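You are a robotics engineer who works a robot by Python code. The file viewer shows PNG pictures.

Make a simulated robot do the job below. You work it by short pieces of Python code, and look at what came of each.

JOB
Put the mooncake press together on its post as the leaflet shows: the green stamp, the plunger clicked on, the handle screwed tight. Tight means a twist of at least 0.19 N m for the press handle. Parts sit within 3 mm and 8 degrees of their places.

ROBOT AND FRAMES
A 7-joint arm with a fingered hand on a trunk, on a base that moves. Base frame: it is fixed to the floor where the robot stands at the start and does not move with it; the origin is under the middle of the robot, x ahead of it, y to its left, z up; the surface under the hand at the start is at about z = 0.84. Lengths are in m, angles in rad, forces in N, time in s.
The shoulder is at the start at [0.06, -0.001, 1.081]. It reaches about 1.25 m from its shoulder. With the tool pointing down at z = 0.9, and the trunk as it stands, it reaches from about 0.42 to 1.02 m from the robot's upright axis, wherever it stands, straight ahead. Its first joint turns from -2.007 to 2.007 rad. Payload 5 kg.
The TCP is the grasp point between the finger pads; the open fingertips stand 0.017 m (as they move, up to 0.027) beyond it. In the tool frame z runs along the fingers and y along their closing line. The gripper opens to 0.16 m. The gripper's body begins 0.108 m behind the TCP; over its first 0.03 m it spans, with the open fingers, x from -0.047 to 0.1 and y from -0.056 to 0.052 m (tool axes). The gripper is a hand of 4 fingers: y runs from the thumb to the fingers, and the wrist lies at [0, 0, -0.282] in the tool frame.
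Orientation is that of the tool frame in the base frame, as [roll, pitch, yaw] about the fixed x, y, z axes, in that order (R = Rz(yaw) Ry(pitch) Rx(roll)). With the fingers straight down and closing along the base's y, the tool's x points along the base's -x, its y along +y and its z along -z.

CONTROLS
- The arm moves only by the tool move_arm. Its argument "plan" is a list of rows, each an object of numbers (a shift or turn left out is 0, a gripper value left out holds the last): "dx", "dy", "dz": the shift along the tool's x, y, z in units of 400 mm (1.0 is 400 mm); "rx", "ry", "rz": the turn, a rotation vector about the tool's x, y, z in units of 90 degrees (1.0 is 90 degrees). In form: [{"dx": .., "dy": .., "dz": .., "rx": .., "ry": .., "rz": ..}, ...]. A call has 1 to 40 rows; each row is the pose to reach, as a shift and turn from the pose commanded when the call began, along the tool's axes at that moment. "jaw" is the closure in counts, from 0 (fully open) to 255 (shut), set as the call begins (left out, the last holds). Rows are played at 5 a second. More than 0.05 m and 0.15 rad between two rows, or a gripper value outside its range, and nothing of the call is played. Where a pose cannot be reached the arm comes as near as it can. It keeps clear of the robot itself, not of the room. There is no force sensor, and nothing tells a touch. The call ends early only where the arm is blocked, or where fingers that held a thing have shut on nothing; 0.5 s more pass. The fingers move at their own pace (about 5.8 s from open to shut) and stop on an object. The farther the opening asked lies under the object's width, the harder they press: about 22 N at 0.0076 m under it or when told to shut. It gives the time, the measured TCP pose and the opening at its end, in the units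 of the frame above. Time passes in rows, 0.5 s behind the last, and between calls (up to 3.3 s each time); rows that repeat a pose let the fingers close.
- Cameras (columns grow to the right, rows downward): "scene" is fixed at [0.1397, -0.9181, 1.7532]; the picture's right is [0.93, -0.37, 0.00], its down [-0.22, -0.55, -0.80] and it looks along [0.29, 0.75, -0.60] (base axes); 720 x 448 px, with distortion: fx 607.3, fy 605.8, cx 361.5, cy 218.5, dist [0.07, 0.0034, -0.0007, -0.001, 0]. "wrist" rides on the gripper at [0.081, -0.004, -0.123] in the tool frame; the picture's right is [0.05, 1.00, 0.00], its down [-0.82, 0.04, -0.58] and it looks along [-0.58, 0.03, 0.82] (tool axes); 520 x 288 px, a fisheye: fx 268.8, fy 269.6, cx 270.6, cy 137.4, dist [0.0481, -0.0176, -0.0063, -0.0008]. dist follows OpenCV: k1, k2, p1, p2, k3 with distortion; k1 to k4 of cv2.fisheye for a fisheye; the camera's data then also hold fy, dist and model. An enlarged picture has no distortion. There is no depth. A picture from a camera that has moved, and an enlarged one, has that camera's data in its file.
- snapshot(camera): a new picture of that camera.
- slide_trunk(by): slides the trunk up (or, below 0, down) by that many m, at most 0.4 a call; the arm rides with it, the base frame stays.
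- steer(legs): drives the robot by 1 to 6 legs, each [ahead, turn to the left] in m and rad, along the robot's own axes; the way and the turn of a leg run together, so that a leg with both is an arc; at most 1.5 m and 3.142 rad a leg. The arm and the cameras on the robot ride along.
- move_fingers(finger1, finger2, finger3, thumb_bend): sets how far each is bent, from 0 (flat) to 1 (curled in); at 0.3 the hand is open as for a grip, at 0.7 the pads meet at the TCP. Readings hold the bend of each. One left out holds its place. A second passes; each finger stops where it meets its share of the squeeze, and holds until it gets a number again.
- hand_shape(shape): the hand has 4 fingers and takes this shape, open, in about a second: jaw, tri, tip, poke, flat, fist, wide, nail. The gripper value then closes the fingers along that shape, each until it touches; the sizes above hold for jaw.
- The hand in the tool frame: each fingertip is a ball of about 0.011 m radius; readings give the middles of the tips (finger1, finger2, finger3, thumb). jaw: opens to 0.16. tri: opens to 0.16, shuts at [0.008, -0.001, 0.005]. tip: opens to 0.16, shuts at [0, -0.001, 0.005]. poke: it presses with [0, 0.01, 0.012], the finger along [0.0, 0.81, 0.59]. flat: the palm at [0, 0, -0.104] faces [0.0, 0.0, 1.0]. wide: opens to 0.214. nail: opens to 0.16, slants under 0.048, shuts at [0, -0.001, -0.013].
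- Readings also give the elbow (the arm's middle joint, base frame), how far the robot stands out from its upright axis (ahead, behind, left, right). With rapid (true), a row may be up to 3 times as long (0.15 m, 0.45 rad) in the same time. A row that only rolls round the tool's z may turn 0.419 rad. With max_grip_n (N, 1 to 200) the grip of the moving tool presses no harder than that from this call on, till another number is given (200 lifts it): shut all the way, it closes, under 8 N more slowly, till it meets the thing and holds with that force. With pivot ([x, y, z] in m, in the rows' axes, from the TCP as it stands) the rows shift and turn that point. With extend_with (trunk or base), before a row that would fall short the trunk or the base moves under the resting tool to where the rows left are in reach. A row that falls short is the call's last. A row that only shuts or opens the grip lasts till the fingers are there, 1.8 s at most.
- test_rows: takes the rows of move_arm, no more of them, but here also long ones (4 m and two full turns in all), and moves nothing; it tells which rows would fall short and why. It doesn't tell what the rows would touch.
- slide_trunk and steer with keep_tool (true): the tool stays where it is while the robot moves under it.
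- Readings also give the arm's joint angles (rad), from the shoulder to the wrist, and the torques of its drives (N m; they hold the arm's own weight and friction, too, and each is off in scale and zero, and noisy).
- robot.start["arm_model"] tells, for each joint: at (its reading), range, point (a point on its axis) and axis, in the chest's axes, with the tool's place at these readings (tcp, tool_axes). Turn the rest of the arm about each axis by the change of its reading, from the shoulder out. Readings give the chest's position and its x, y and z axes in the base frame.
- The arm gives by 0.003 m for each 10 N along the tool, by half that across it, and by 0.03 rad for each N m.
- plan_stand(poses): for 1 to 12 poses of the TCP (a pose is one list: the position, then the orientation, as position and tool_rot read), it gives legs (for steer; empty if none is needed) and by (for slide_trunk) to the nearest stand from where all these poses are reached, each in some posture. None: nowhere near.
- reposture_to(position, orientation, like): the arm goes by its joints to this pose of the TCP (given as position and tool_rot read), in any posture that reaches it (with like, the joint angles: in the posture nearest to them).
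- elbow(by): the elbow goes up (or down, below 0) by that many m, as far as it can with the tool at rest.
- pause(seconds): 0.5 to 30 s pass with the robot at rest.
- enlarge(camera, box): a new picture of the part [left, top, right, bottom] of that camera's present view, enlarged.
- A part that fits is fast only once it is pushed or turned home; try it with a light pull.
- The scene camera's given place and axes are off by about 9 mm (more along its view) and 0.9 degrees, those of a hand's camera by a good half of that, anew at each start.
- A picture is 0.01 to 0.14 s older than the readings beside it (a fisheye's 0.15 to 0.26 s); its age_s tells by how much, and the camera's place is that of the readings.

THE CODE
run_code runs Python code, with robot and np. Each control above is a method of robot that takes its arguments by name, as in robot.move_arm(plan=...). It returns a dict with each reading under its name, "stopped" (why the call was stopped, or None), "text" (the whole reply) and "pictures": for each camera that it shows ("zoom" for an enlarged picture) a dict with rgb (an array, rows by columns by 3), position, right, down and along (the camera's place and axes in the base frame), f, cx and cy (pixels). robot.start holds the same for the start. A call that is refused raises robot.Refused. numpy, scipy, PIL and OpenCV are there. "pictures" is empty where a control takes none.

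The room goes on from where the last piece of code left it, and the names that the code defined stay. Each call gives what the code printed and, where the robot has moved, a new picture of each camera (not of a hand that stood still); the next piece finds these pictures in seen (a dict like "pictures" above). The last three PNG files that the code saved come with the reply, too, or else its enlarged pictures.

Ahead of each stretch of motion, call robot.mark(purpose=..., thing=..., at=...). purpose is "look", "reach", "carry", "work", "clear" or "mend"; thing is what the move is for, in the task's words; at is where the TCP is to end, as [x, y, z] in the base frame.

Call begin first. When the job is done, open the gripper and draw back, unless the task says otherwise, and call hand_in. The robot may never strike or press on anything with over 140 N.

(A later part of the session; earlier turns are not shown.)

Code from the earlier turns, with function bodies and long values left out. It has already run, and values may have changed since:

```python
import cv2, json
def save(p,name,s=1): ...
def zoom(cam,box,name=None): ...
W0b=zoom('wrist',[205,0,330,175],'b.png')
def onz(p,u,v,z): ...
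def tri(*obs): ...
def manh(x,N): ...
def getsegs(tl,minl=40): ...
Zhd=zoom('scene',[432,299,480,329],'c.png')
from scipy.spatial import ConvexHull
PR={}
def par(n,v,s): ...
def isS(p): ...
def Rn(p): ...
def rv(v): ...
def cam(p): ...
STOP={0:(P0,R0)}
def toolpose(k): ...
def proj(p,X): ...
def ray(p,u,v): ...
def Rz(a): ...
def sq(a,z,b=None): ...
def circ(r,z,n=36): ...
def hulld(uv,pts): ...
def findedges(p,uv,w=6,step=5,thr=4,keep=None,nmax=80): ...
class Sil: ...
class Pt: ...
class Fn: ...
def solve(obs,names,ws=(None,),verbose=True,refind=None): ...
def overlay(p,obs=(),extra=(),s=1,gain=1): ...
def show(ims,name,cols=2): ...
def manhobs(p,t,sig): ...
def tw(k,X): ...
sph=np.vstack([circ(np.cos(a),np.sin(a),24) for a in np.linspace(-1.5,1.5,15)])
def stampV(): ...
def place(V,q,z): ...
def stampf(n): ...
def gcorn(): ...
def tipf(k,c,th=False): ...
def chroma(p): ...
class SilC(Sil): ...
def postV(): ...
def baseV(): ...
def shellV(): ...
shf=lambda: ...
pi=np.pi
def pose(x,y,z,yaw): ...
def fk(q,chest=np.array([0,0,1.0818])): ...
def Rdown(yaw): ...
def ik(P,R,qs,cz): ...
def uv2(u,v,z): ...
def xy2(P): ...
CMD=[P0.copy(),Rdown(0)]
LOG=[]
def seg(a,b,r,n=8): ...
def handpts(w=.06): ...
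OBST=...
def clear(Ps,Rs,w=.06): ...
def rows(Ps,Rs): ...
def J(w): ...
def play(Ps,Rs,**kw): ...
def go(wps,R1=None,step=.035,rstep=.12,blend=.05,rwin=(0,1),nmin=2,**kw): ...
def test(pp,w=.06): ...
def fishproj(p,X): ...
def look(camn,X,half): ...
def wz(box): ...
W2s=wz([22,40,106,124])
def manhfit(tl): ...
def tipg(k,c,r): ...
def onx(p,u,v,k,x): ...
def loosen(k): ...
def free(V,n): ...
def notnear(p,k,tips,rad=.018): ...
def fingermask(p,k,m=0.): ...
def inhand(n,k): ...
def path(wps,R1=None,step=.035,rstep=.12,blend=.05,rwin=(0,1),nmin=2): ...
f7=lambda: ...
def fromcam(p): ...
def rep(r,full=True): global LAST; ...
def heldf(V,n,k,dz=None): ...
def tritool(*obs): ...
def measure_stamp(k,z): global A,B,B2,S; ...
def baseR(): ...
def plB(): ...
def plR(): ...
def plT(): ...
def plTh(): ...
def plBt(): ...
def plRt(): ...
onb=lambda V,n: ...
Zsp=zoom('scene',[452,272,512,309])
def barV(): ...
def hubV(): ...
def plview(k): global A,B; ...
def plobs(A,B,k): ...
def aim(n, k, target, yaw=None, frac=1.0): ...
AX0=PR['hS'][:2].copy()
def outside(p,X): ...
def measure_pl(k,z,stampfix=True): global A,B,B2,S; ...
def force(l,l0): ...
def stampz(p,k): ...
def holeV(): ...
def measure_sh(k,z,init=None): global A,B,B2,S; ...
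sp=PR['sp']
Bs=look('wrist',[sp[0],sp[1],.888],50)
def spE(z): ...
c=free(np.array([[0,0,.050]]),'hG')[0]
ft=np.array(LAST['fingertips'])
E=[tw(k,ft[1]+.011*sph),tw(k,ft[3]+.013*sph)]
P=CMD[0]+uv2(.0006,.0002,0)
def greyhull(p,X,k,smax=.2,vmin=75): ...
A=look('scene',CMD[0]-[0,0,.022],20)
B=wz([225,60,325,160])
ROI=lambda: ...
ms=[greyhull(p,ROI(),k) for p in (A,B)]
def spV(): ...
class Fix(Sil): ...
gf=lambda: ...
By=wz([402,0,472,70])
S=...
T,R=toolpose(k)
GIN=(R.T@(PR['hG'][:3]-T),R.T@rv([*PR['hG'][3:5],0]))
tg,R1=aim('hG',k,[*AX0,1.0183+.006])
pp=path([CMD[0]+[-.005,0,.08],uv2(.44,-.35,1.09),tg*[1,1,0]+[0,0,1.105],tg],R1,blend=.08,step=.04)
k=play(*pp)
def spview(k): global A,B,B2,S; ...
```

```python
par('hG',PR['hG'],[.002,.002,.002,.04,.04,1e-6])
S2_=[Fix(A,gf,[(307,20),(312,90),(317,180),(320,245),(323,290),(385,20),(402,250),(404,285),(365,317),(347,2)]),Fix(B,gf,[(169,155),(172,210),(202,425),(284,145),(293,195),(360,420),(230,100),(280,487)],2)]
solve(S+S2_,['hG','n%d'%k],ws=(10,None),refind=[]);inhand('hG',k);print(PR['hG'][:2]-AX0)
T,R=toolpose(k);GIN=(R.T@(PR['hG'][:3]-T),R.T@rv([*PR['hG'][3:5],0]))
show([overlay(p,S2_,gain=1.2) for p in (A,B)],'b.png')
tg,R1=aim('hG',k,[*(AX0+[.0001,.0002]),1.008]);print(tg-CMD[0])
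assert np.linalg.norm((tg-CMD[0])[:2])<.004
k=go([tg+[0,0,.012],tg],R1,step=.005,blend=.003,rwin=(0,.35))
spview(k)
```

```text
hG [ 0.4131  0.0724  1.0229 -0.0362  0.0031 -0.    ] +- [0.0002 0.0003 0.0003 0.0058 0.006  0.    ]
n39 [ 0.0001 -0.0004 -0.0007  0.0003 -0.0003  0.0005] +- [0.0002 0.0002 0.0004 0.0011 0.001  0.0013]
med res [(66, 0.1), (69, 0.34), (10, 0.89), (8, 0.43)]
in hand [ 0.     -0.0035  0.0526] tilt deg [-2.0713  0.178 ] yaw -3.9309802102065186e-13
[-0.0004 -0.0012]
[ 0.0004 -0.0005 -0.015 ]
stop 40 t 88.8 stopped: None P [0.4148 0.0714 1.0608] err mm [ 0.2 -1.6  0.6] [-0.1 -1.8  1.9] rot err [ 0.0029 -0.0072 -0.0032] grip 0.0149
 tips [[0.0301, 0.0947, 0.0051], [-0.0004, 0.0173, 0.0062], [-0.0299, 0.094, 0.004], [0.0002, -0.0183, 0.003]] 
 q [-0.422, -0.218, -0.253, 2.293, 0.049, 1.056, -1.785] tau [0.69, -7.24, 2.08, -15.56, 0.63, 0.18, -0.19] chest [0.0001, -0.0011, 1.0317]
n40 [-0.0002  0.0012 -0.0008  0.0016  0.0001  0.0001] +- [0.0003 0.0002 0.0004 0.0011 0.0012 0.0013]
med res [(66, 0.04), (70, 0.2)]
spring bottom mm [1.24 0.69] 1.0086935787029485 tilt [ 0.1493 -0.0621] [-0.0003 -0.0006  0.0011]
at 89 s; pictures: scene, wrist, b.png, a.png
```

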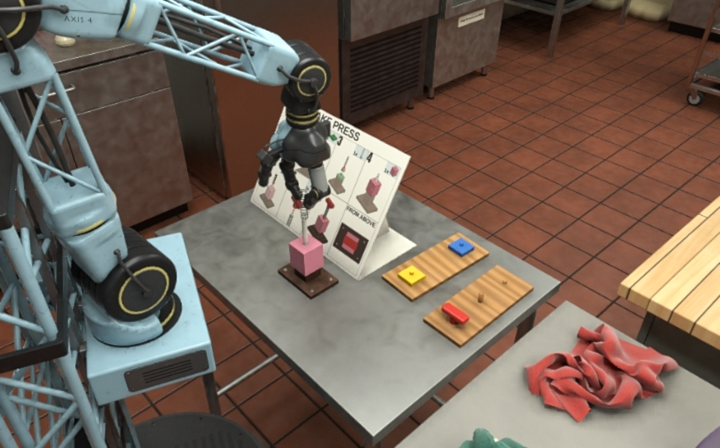

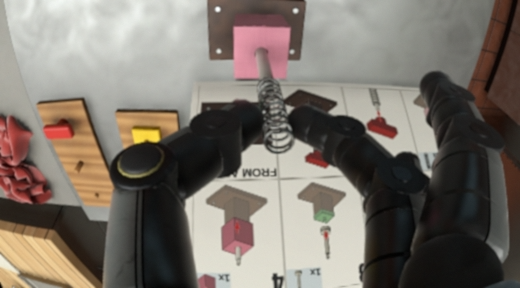

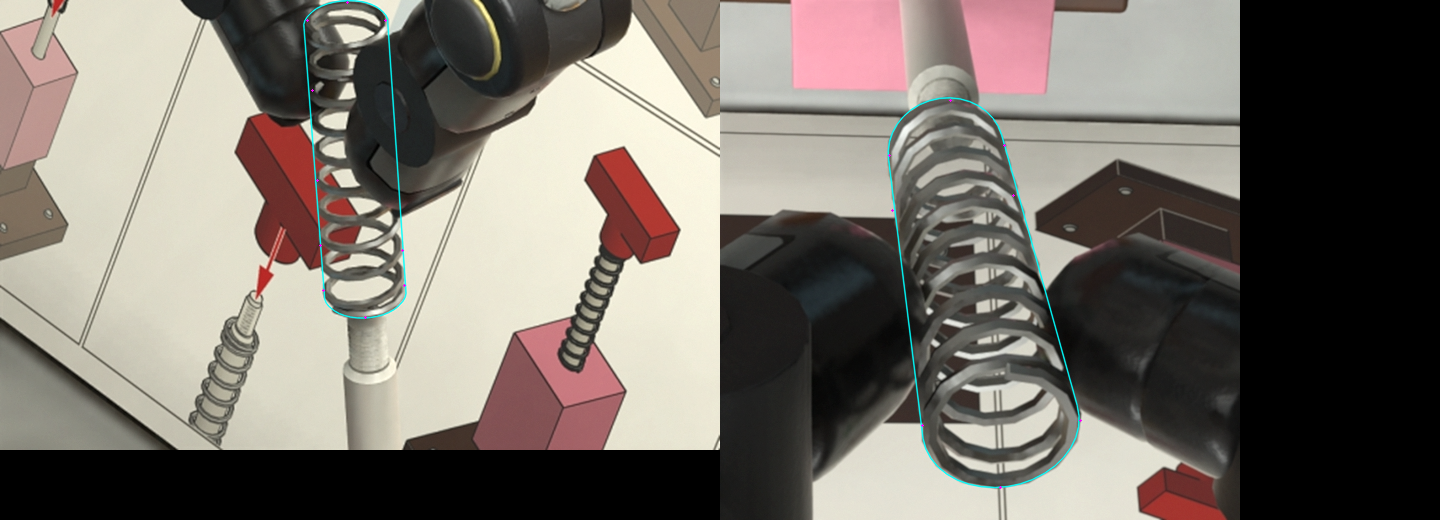

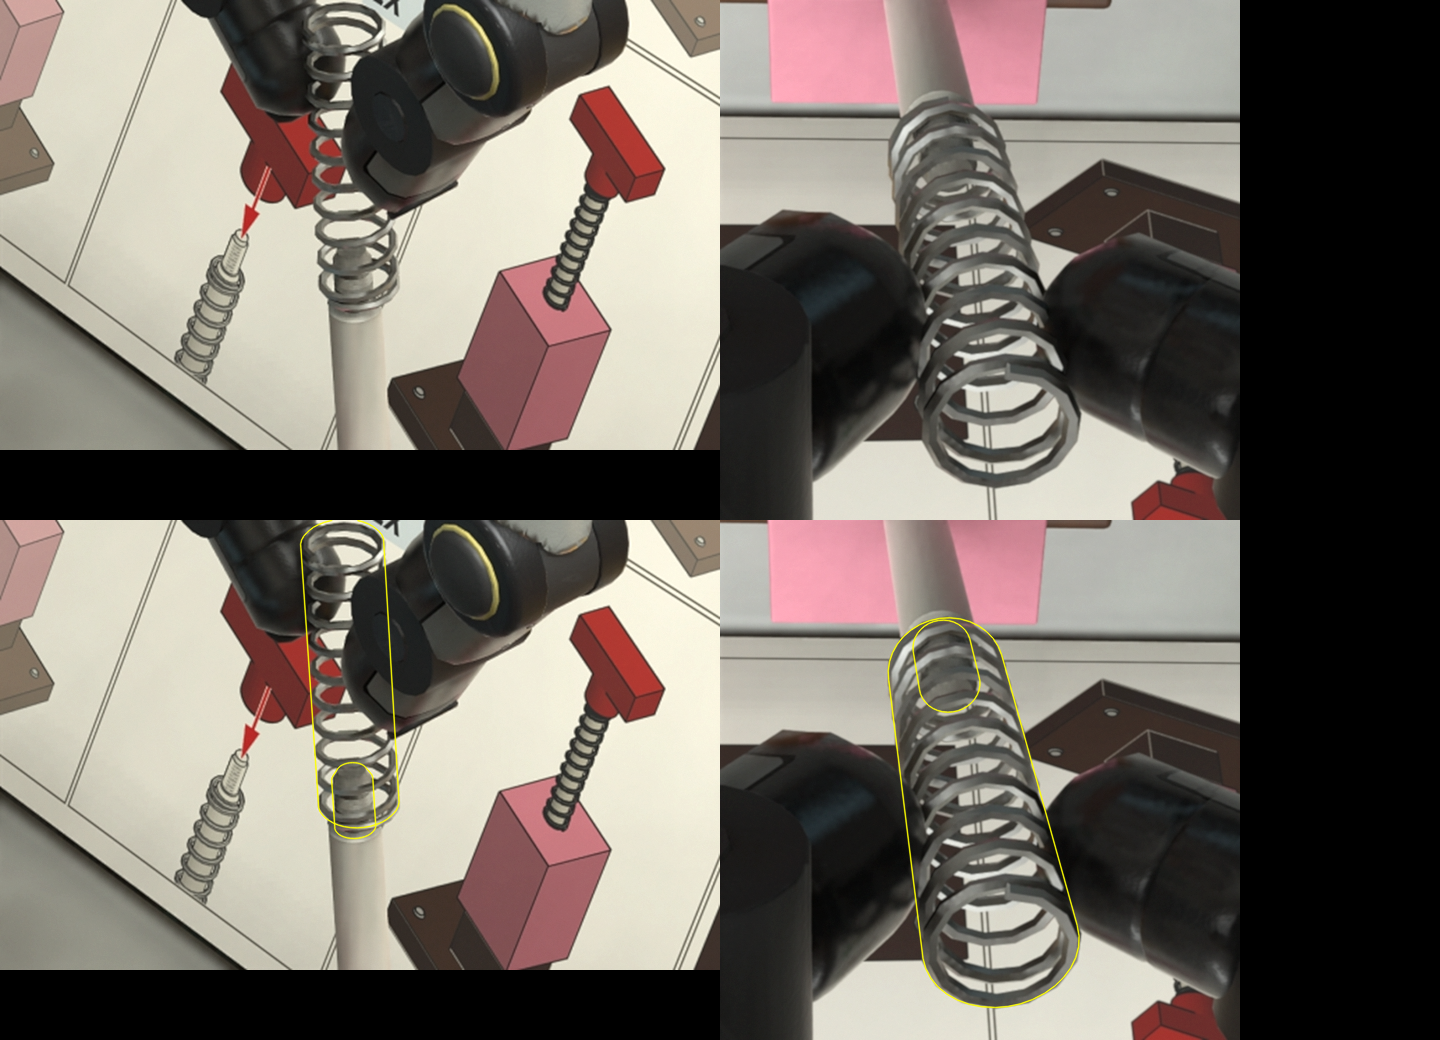

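```python
L0=LOG[-1];d=np.array([-.0011,-.0004,0])
k=go([CMD[0]+d+[0,0,-.001],CMD[0]+d+[0,0,-.010]],step=.003,blend=.001);print('force',force(LOG[-1],L0))
spview(k)
```

```text
stop 41 t 90.5 stopped: None P [0.4126 0.0709 1.0497] err mm [-0.9 -1.7 -0.5] [-0.6  0.9  0.4] rot err [ 0.0029 -0.0072 -0.0032] grip 0.0149
 tips [[0.0301, 0.0947, 0.0051], [-0.0004, 0.0173, 0.0062], [-0.0299, 0.094, 0.004], [0.0002, -0.0183, 0.003]] 
 q [-0.422, -0.209, -0.255, 2.311, 0.052, 1.031, -1.791] tau [0.44, -7.16, 2.2, -15.74, 0.66, 0.16, -0.23] chest [-0.0, -0.0011, 1.0317]
force [-0.0787 -0.2612 -0.1283]
n41 [ 0.0003 -0.0011 -0.0005  0.0013 -0.0005  0.0002] +- [0.0002 0.0002 0.0004 0.0011 0.0012 0.0013]
med res [(67, 0.1), (70, 0.4)]
spring bottom mm [0.23 0.61] 0.9973921400548877 tilt [ 0.0693 -0.1537] [-0.0003 -0.0002 -0.0002]
at 91 s; pictures: scene, wrist, a.png
```

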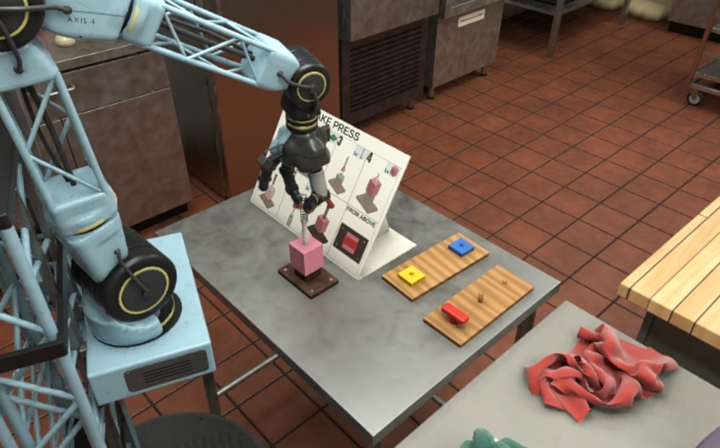

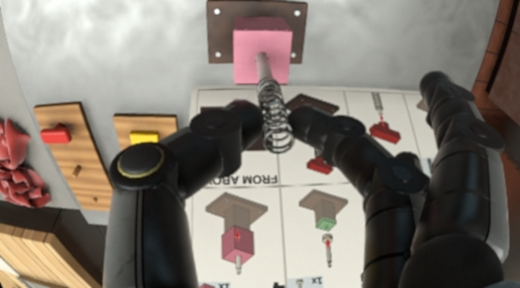

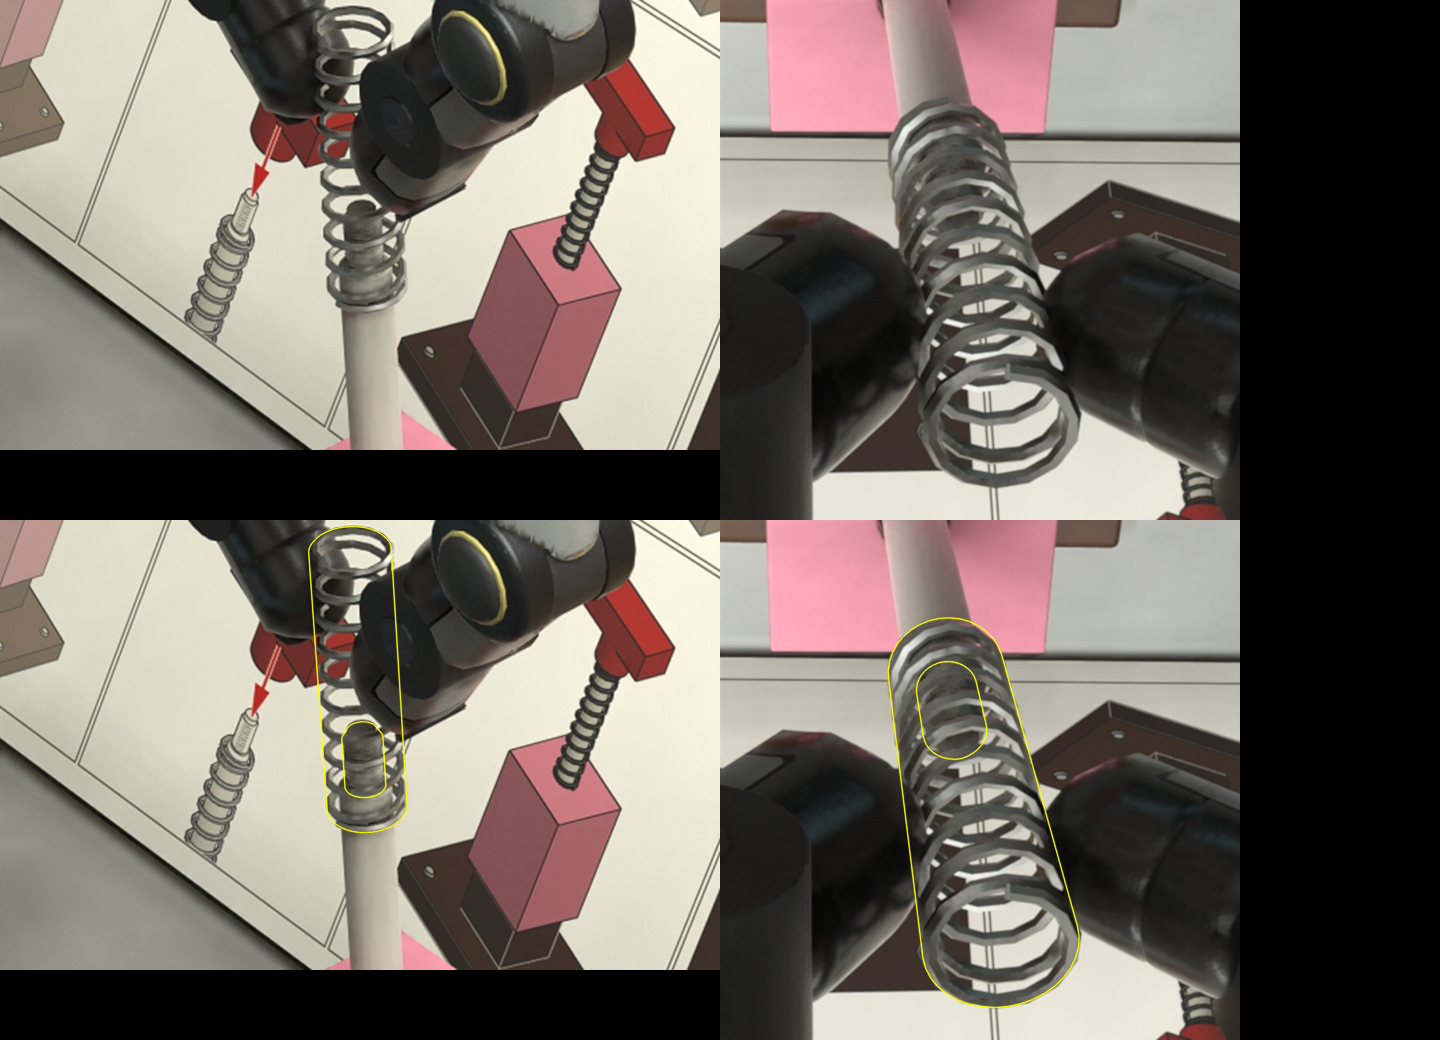

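```python
L0=LOG[-1]
k=go([CMD[0]+[-.0002,-.0003,-.0595]],step=.011);print('force',force(LOG[-1],L0))
spview(k)
assert abs(PR['hG'][2]-.9383)<.002
robot.mark(purpose='clear',thing='spring',at=[float(a) for a in CMD[0]])
k=play([CMD[0]],[CMD[1]],jaw=J(.033))
As2=look('scene',[*AX0,.975],24);save(As2,'b.png')
PR['hd'][:]=[.6462,-.1757,1.89];PR['hdd'][:]=[.029,.0105,.015,.028,.004,.011]
SHd=[SilC(Zhd,onb(barV,'hd'),2,keep=lambda q,n:not(250<q[0]<415 and q[1]>240)),SilC(Zhd,onb(hubV,'hd'),2,keep=lambda q,n:q[1]>268+(q[0]-258)*.68),SilC(W0b,onb(barV,'hd'),1.5,keep=lambda q,n:not(185<q[0]<218 and q[1]<115))]
solve(SHd,['hd','hdd'],ws=(16,8,4))
show([overlay(p,SHd) for p in (Zhd,W0b)],'c.png')
```

```text
stop 42 t 92.7 stopped: None P [0.4139 0.0725 0.992 ] err mm [0.6 0.2 1.3] [ 0.2 -0.9  3.1] rot err [ 0.0029 -0.0072 -0.0032] grip 0.015
 tips [[0.0301, 0.0947, 0.0051], [-0.0004, 0.0173, 0.0062], [-0.0299, 0.094, 0.004], [0.0002, -0.0183, 0.003]] 
 q [-0.421, -0.136, -0.271, 2.393, 0.079, 0.88, -1.833] tau [0.77, -8.64, 1.94, -13.96, 0.67, 0.04, -0.21] chest [-0.0, -0.0011, 1.0317]
force [0.2825 0.2296 1.4276]
n42 [ 0.      0.001  -0.0009  0.0022  0.0008  0.0011] +- [0.0002 0.0001 0.0003 0.001  0.0013 0.0012]
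med res [(65, 0.18), (51, 0.44)]
spring bottom mm [0.5  0.65] 0.9402768026053185 tilt [ 0.1632 -0.0875] [0.0002 0.0001 0.0022]
stop 43 t 94.4 stopped: None P [0.4138 0.0726 0.9916] err mm [0.5 0.3 0.9] [ 0.2 -0.8  2.7] rot err [ 0.0029 -0.0072 -0.0032] grip 0.0347
 tips [[0.0302, 0.1237, -0.0136], [-0.0002, 0.0267, 0.0056], [-0.0299, 0.1193, -0.0102], [0.0013, -0.0291, 0.0044]] 
 q [-0.421, -0.136, -0.271, 2.395, 0.079, 0.878, -1.833] tau [0.58, -8.61, 1.97, -14.53, 0.59, 0.11, -0.19] chest [0.0001, -0.0011, 1.0317]
hd [ 0.6471 -0.1754  1.9388] +- [0.0001 0.0001 0.0032]
hdd [0.0286 0.0116 0.0151 0.0286 0.0044 0.0107] +- [0.0001 0.0001 0.0002 0.0002 0.0004 0.0001]
med res [(66, 0.08), (31, 0.43), (57, 0.22)]
at 94 s; pictures: scene, wrist, a.png, b.png, c.png
```

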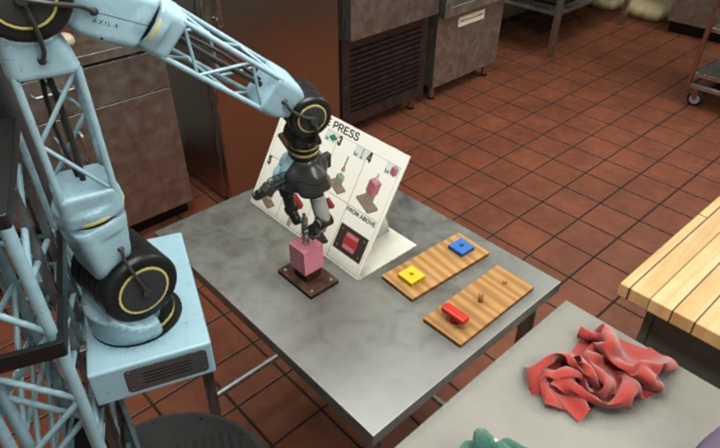

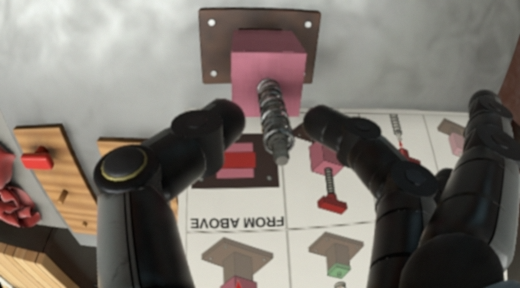

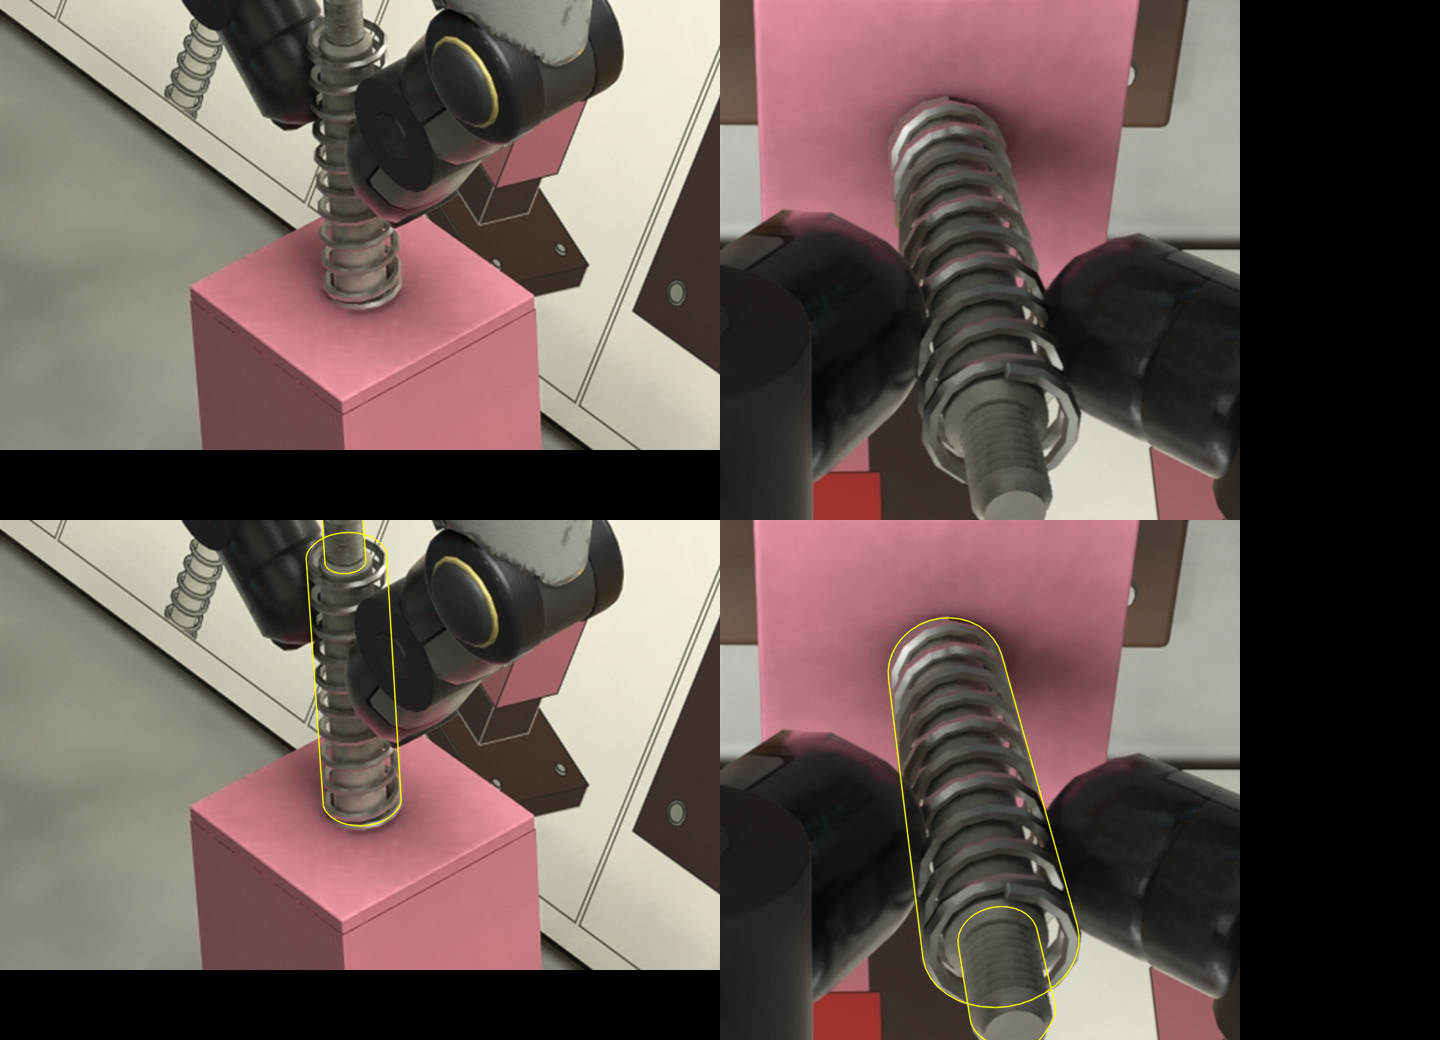

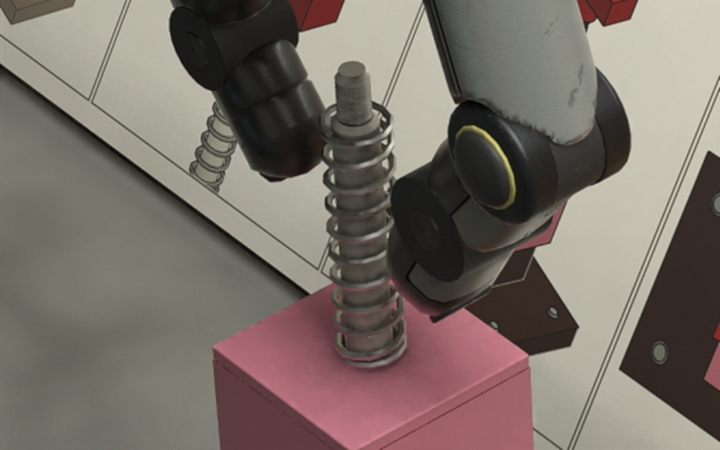

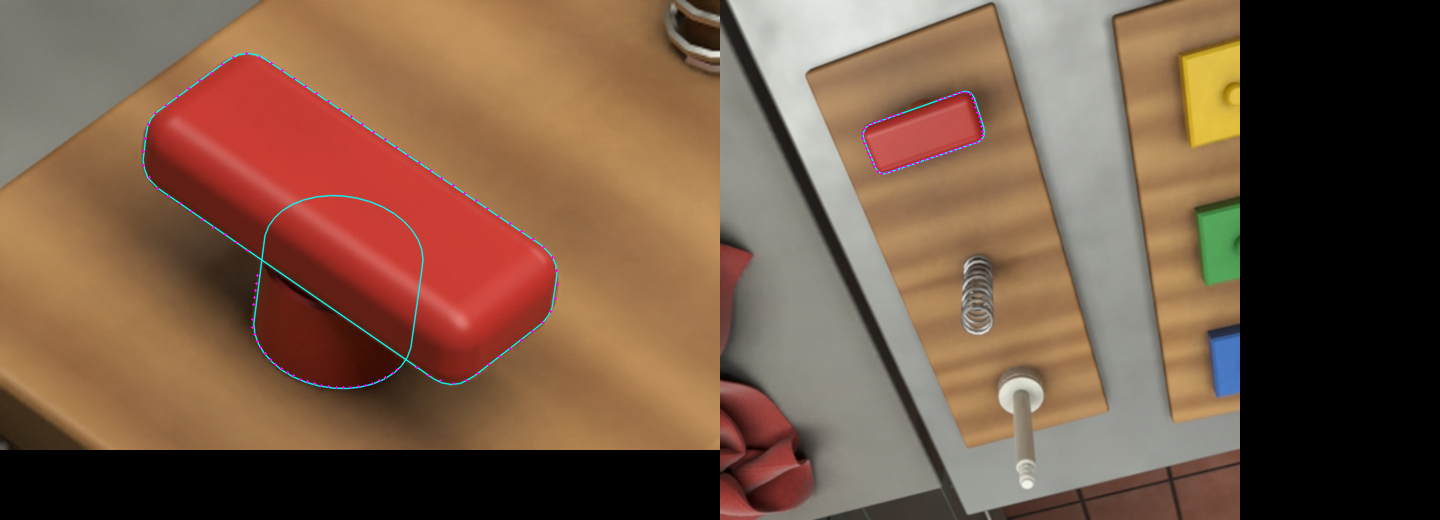

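```python
hd=PR['hd'];yh=hd[2]-pi;ROLL=.048
def Rlev(yaw,roll=None): return rv(Rz(yaw)@[ROLL if roll is None else roll,0,0])@Rdown(yaw)
OBST['peg']=seg([.7268,-.144,.85],[.7268,-.144,.873],.006);OBST['rod']=seg([*AX0,.93],[*AX0,1.011],.008,12)
pp=path([CMD[0]*[1,1,0]+[0,0,1.068],uv2(.45,-.34,1.055),[hd[0],hd[1],.96],[hd[0],hd[1],.908]],Rlev(yh),blend=.045,step=.04,rstep=.14,rwin=(.1,.93))
test(pp,.034);c=clear(*pp,.034);cl=[float(clear([P],[R],.034)['rod']) for P,R in zip(*pp)];print(cl)
assert c['leaflet']>.025 and 'every row' in robot.test_rows(plan=rows(*pp))['text'] and min(cl)>.004
robot.mark(purpose='reach',thing='handle',at=[hd[0],hd[1],.879])
k=play(*pp)
As3=look('scene',[*AX0,.975],26);At3=look('scene',[*AX0,1.008],10)
Bh=look('wrist',[hd[0],hd[1],.872],62);By=look('wrist',[*PR['s_y'][:2],.86],40);Bpg=wz([340,0,480,140])
show([overlay(As3,extra=[free(shellV(),'hH'),free(plTh(),'hP')]),overlay(At3,extra=[free(plTh(),'hP')]),overlay(Bh,extra=[onb(barV,'hd')()])],'a.png')
```

```text
18 rows {'leaflet': np.float64(0.065), 'handle': np.float64(0.008), 'post': np.float64(0.042), 'rod': np.float64(0.007), 'peg': np.float64(0.042)} every row is in reach
fingertips at the last pose, as now bent (base frame): [[0.751, -0.103, 0.929], [0.673, -0.166, 0.904], [0.769, -0.161, 0.925], [0.621, -0.186, 0.903]]
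[0.007, 0.007, 0.016, 0.025, 0.045, 0.062, 0.076, 0.104, 0.142, 0.184, 0.216, 0.213, 0.217, 0.226, 0.227, 0.224, 0.223, 0.223]
stop 44 t 98.2 stopped: None P [ 0.6478 -0.1754  0.9084] err mm [0.7 0.  0.4] [-0.7  0.2  2.1] rot err [ 0.0037 -0.0013  0.0002] grip 0.0348
 tips [[0.0305, 0.1221, -0.0123], [-0.0002, 0.0267, 0.0056], [-0.0295, 0.1249, -0.015], [0.0013, -0.0291, 0.0044]] 
 q [-0.113, 0.45, -0.518, 1.92, 0.351, 0.819, -0.967] tau [1.0, -32.02, -3.15, -13.86, 0.65, -0.04, -0.27] chest [0.0004, -0.0012, 1.0319]
at 98 s; pictures: scene, wrist, a.png
```

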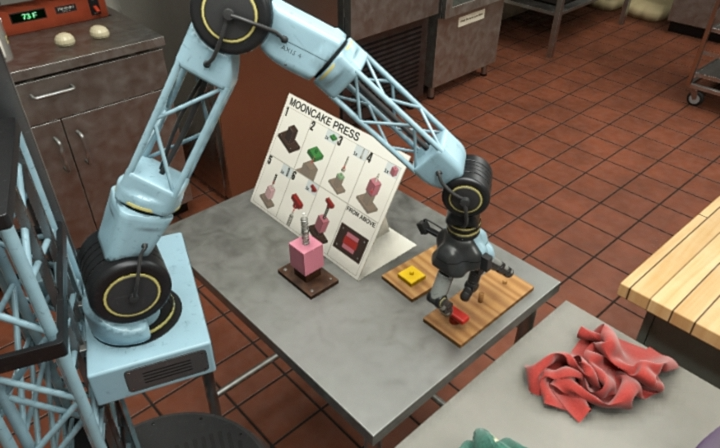

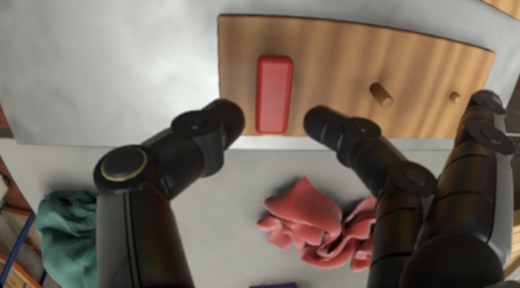

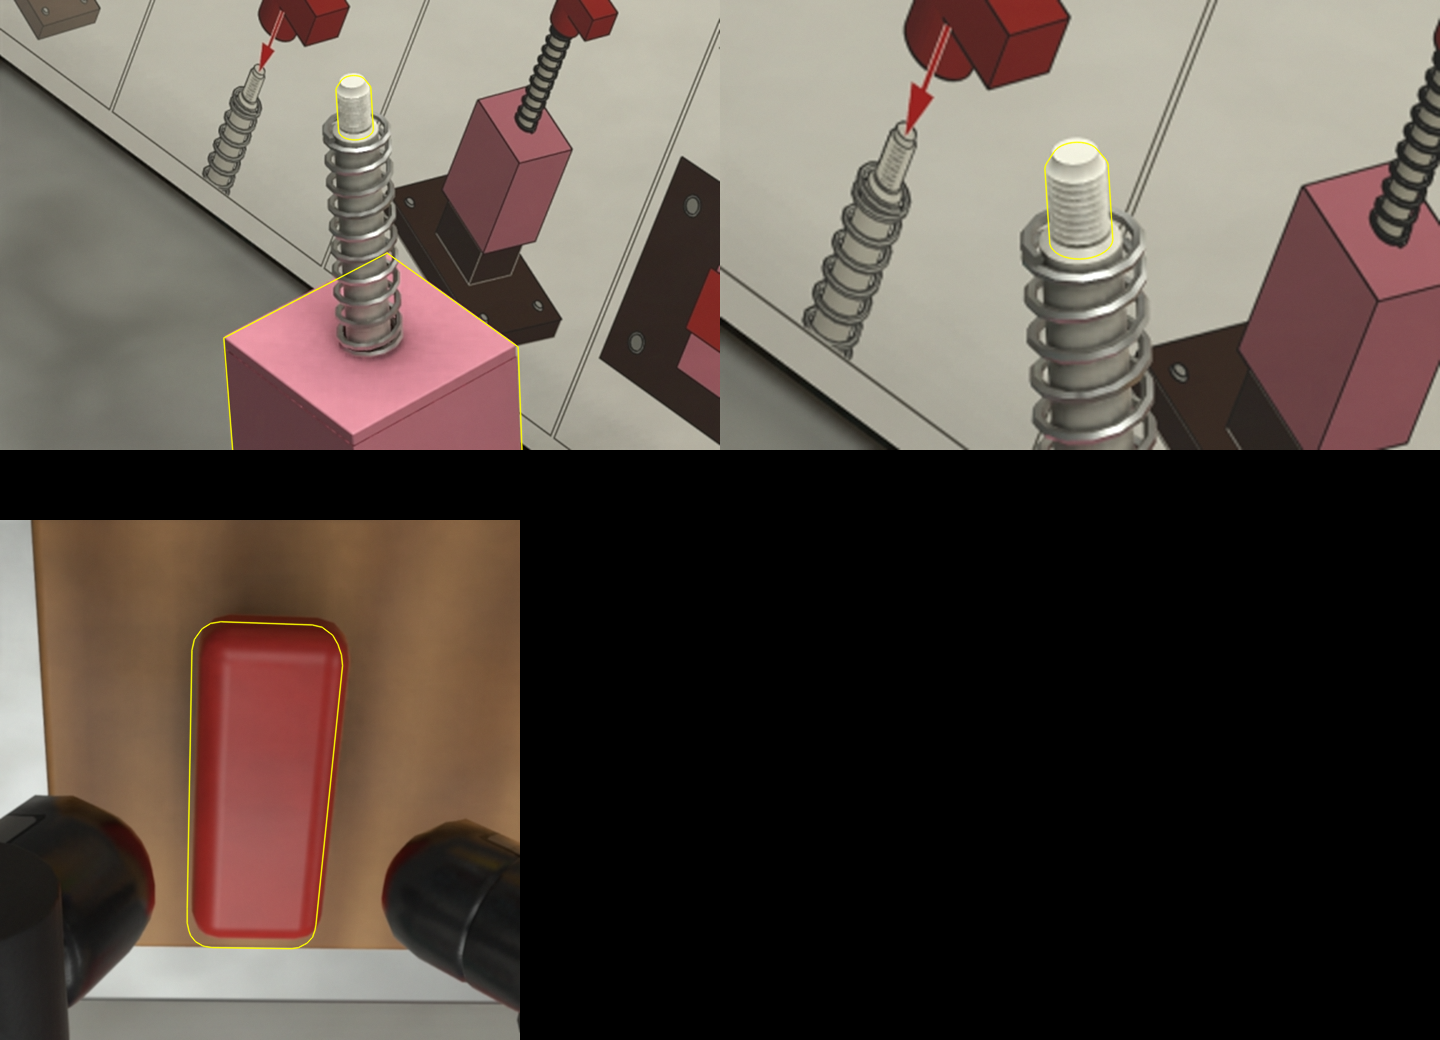

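```python
SHd.append(SilC(Bh,onb(barV,'hd'),1.5))
solve(SHd[-1:],['n%d'%k],ws=(16,8),verbose=False)
solve(SHd,['hd','hdd','n%d'%k],ws=(6,4));hd=PR['hd'];HD=PR['hdd']
T,R=toolpose(k);ZBAR=(HD[2]+HD[3])/2;c=np.array([hd[0],hd[1],PR['zb'][0]+ZBAR]);print(T-CMD[0],R.T@(c-T),cv2.Rodrigues(R@Rlev(hd[2]-pi).T)[0].ravel())
tg=c-R@[.0003,0,.005]+(CMD[0]-T)
k=go([tg],step=.007,jaw=J(.029))
HB=[205,55,345,195]
A=look('scene',c,18);B=wz(HB);ft=np.array(LAST['fingertips'])
S=[SilC(B,onb(barV,'hd'),1.5,keep=fingermask(B,k,-.002))];solve(S,['n%d'%k],ws=(16,8,4));T,R=toolpose(k);print(R.T@(c-T),tw(k,ft[[1,3]])-c)
E=[tw(k,ft[1]+.011*sph),tw(k,ft[3]+.013*sph)]
show([overlay(p,S,extra=E,gain=1.3) for p in (A,B)],'a.png')
```

```text
hd [ 0.6471 -0.1753  1.9368] +- [0.0001 0.0001 0.0021]
hdd [0.0285 0.0116 0.0149 0.0286 0.0046 0.0108] +- [0.0001 0.0001 0.0002 0.0002 0.0002 0.0001]
n44 [-0.0009 -0.0007  0.0022 -0.0006 -0.      0.0006] +- [0.0001 0.0002 0.0004 0.0015 0.0015 0.0014]
med res [(66, 0.16), (31, 0.35), (57, 0.29), (80, 0.11)]
[-0.0015 -0.0005  0.0043] [-0.0001 -0.0001  0.0383] [0.0032 0.0019 0.0036]
stop 45 t 100.1 stopped: None P [ 0.6493 -0.1736  0.876 ] err mm [0.7 1.6 1.3] [-1.   0.6  2.8] rot err [ 0.0037 -0.0013  0.0002] grip 0.0272
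 tips [[0.0304, 0.1254, -0.0144], [-0.0001, 0.0235, 0.0057], [-0.0295, 0.1249, -0.015], [0.0001, -0.0268, 0.0049]] 
 q [-0.087, 0.494, -0.487, 1.937, 0.382, 0.759, -0.993] tau [0.45, -32.88, -3.44, -13.14, 0.62, -0.05, -0.25] chest [0.0002, -0.0012, 1.0319]
n45 [-0.0002 -0.0003 -0.0005 -0.0004 -0.0002 -0.    ] +- [0.0001 0.0001 0.0002 0.0015 0.0015 0.0012]
med res [(70, 0.19)]
[-0.0004 -0.0006  0.0029] [[ 0.0225  0.009  -0.0016]
 [-0.0245 -0.009  -0.0033]]
at 100 s; pictures: scene, wrist, a.png
```

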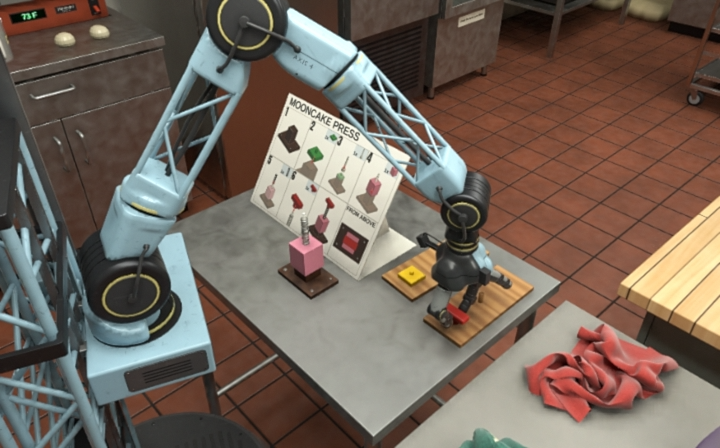

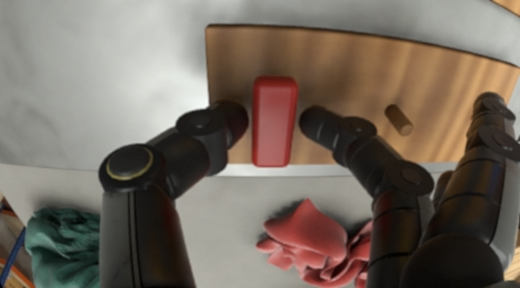

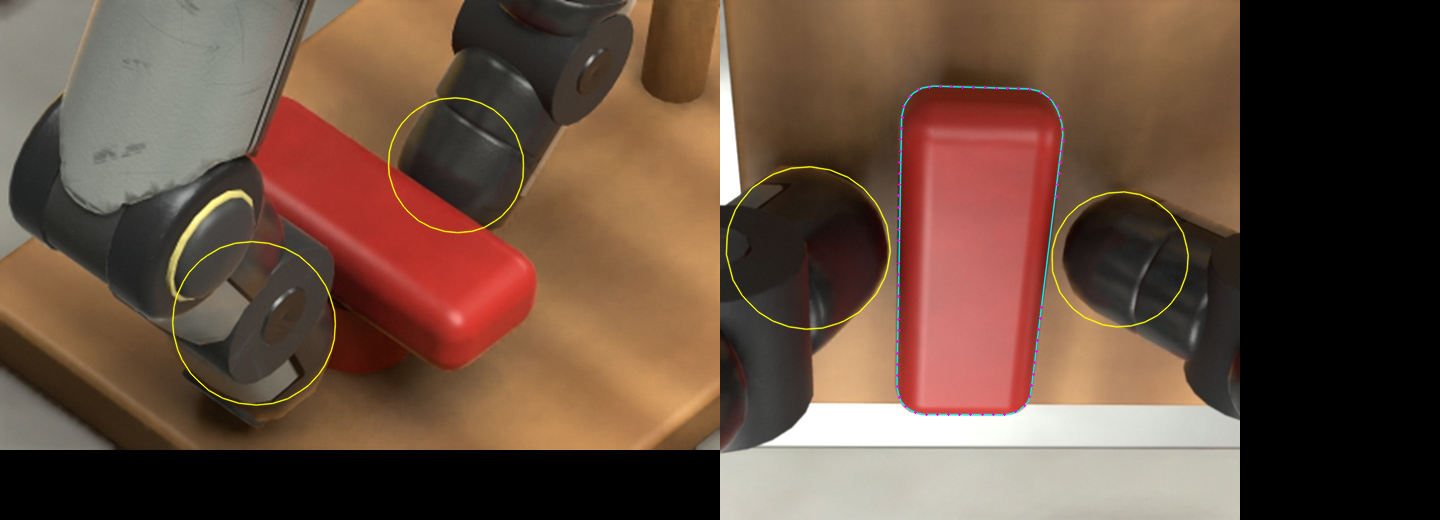

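```python
P=CMD[0]+[0,0,.0014]
k=play([P]*3,[CMD[1]]*3,jaw=255,max_grip_n=13)
assert .016<LAST['grip_width']<.0235
robot.mark(purpose='carry',thing='handle',at=[*map(float,AX0),1.036])
k=go([CMD[0]+[0,0,.026]],step=.008)
def hdobs(A,B,k):
    bf=lambda:free(barV(),'hD');hf=lambda:free(hubV(),'hD');S=[]
    for p in (A,B):
        fm=fingermask(p,k,-.001);oh=outside(p,hf());ob=outside(p,bf())
        S+=[SilC(p,bf,1.5,keep=lambda q,n,fm=fm,oh=oh:fm(q,n) and oh(q)),SilC(p,hf,1.5,keep=lambda q,n,fm=fm,ob=ob:fm(q,n) and ob(q))]
    return S
A=look('scene',c+[0,0,.024],18);B=wz(HB)
par('hD',[hd[0],hd[1],PR['zb'][0]+.026,0,0,hd[2]-pi],[.003]*3+[.05]*3)
S=hdobs(A,B,k);solve(S,['hD','n%d'%k],ws=(14,8,4));inhand('hD',k);print(toolpose(k)[0]-CMD[0])
show([overlay(p,S,gain=1.4) for p in (A,B)]+[overlay(p,gain=1.4) for p in (A,B)],'a.png')
```

```text
stop 46 t 101.2 stopped: None P [ 0.6485 -0.1752  0.8773] err mm [-0.1 -0.   1.2] [-0.9  1.3  1.9] rot err [ 0.0028 -0.0017  0.0022] grip 0.0199
 tips [[0.0298, 0.1179, -0.0084], [0.0001, 0.0195, 0.0059], [-0.0305, 0.1175, -0.0087], [0.0001, -0.0218, 0.0037]] 
 q [-0.087, 0.492, -0.489, 1.937, 0.38, 0.761, -0.991] tau [0.56, -31.84, -3.54, -13.86, 0.63, 0.02, -0.21] chest [0.0001, -0.0012, 1.0319]
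stop 47 t 102.8 stopped: None P [ 0.6491 -0.175   0.9022] err mm [0.5 0.2 0.1] [-1.4  2.   1.7] rot err [ 0.0035 -0.0036  0.0032] grip 0.0198
 tips [[0.0309, 0.0973, 0.0031], [0.0, 0.0199, 0.0063], [-0.0301, 0.0969, 0.0038], [0.0001, -0.0218, 0.0037]] 
 q [-0.101, 0.457, -0.503, 1.923, 0.351, 0.805, -0.965] tau [0.51, -31.02, -3.17, -13.66, 0.57, 0.01, -0.24] chest [-0.0, -0.0012, 1.0319]
hD [ 0.6483 -0.1739  0.8794 -0.0026  0.0039 -1.2031] +- [0.0004 0.0004 0.0005 0.0048 0.012  0.0027]
n47 [ 0.0002 -0.0005 -0.0006  0.0003  0.0001  0.0001] +- [0.0003 0.0004 0.0005 0.0015 0.0015 0.0015]
med res [(30, 0.28), (11, 0.64), (52, 0.28)]
in hand [-0.0007 -0.0004  0.0238] tilt deg [-0.1494  0.2251] yaw -1.2031419064264248
[-0.0012  0.0016  0.0011]
at 103 s; pictures: scene, wrist, a.png
```

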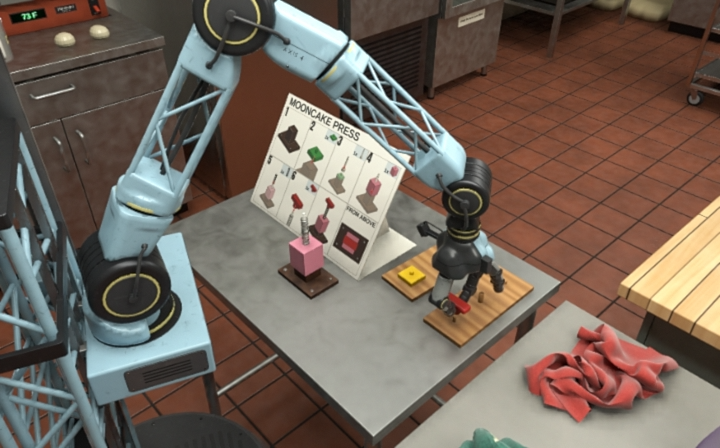

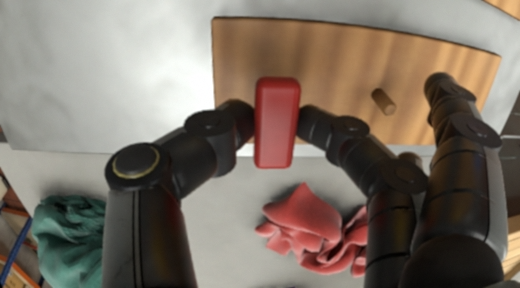

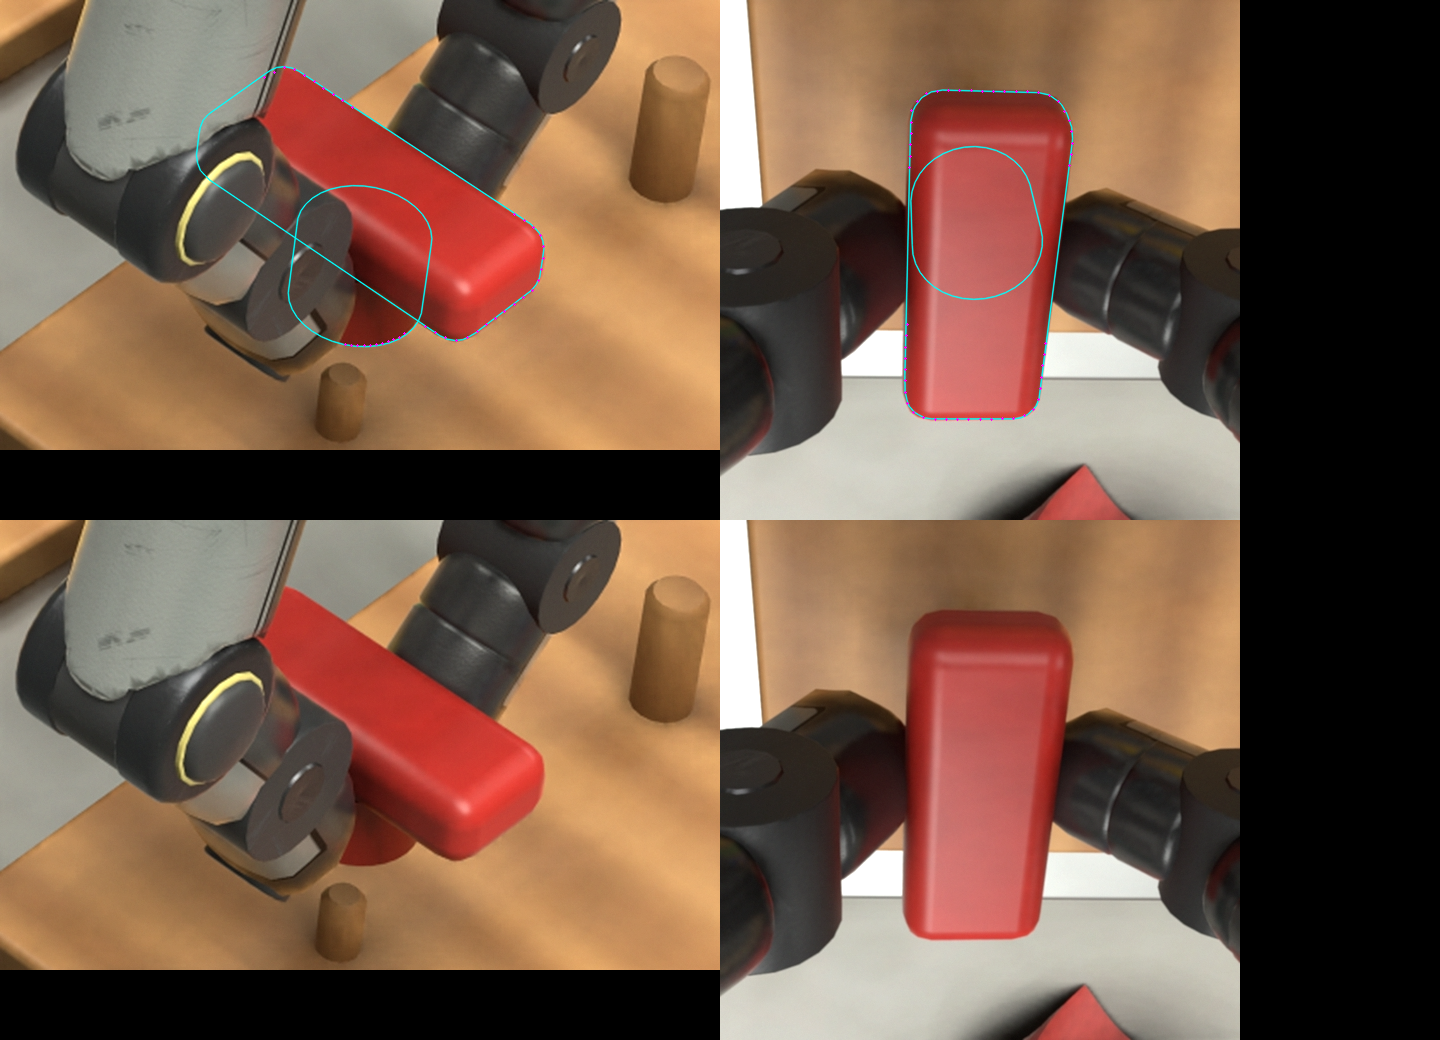

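```python
T,R=toolpose(k);HIN=(R.T@(PR['hD'][:3]-T),R.T@rv([*PR['hD'][3:5],0])@Rz(PR['hD'][5]))
ZT=1.0188;Y0=1.35
tg,R1=aim('hD',k,[*AX0,ZT+.005],yaw=Y0,frac=.5);tg[:2]+=(T-CMD[0])[:2]*.8;print(tg)
del OBST['handle']
pp=path([CMD[0]+[-.005,0,.08],uv2(.44,-.30,1.07),tg*[1,1,0]+[0,0,1.075],tg],R1,blend=.07,step=.035,rstep=.14,rwin=(.03,.93))
test(pp,.022);c=clear(*pp,.022)
assert c['leaflet']>.025 and 'every row' in robot.test_rows(plan=rows(*pp))['text']
k=play(*pp)
def setfromhand(k):
    T,R=toolpose(k);M=R@HIN[1];z=M[:,2];Q=rv([-z[1],z[0],0]);N=Q.T@M
    par('hD',[*(T+R@HIN[0]),-z[1],z[0],np.arctan2(N[1,0],N[0,0])],[.003]*3+[.03,.03,.1])
def measure_hd(k,ws=(14,8,4),dyaw=0.):
    global A,B,B2,S
    setfromhand(k);PR['hD'][5]+=dyaw
    A=look('scene',[*AX0,1.025],19);B=wz(HB);B2=wz([185,0,365,180])
    fm=fingermask(B2,k);o1=outside(B2,free(barV()*[1.1,1.2,1],'hD'));o2=outside(B2,free(shellV(),'hH'));o3=outside(B2,place(np.vstack([circ(.011,0),circ(.011,.08)]),[*AX0,0],.938))
    S=hdobs(A,B,k)+[Sil(B2,baseR,1.5,keep=lambda q,n:fm(q,n) and o1(q) and o2(q) and o3(q)),SilC(B2,lambda:free(shellV(),'hH'),1.5,keep=lambda q,n:fm(q,n) and o1(q) and o3(q))]
    solve(S,['hD','n%d'%k],ws=ws);inhand('hD',k)
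    print('hub bottom mm',np.round((PR['hD'][:2]-AX0)*1000,2),'z',PR['hD'][2],'tool-cmd',toolpose(k)[0]-CMD[0])
    show([overlay(p,S,extra=[free(plTh(),'hP')],gain=1.3) for p in (A,B)]+[overlay(A,gain=1.3),overlay(B2,S,gain=1.3)],'a.png')
if not LAST['stopped']: measure_hd(k)
```

```text
[0.4145 0.0726 1.0466]
24 rows {'leaflet': np.float64(0.075), 'post': np.float64(0.09), 'rod': np.float64(0.01), 'peg': np.float64(0.046)} every row is in reach
fingertips at the last pose, as now bent (base frame): [[0.313, 0.064, 1.048], [0.394, 0.077, 1.042], [0.327, 0.122, 1.048], [0.435, 0.067, 1.042]]
stop 48 t 107.8 stopped: None P [0.4141 0.0726 1.0469] err mm [-0.4  0.   0.3] [-1.3  0.5  1.9] rot err [ 0.0051 -0.007   0.0032] grip 0.0198
 tips [[0.0309, 0.0973, 0.0031], [0.0, 0.0199, 0.0063], [-0.0301, 0.0969, 0.0038], [0.0001, -0.0218, 0.0037]] 
 q [-0.33, -0.176, -0.127, 2.292, 0.002, 1.063, -2.719] tau [0.84, -7.9, 1.1, -15.2, 0.55, 0.2, -0.26] chest [0.0014, -0.001, 1.0332]
hD [ 0.4142  0.0729  1.0246 -0.0088 -0.0202  1.3561] +- [0.0002 0.0004 0.0003 0.0045 0.0089 0.0024]
n48 [ 0.0011 -0.0003 -0.0006  0.0003 -0.0007  0.0007] +- [0.0001 0.0002 0.0002 0.0012 0.0007 0.0013]
med res [(31, 0.28), (23, 0.37), (52, 0.21), (39, 0.15), (60, 0.26)]
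in hand [-0.     -0.0008  0.0232] tilt deg [-0.5014 -1.1549] yaw 1.3560571408925384
hub bottom mm [ 0.59 -0.66] z 1.0246226988433693 tool-cmd [-0.0001  0.0002  0.0013]
at 108 s; pictures: scene, wrist, a.png
```

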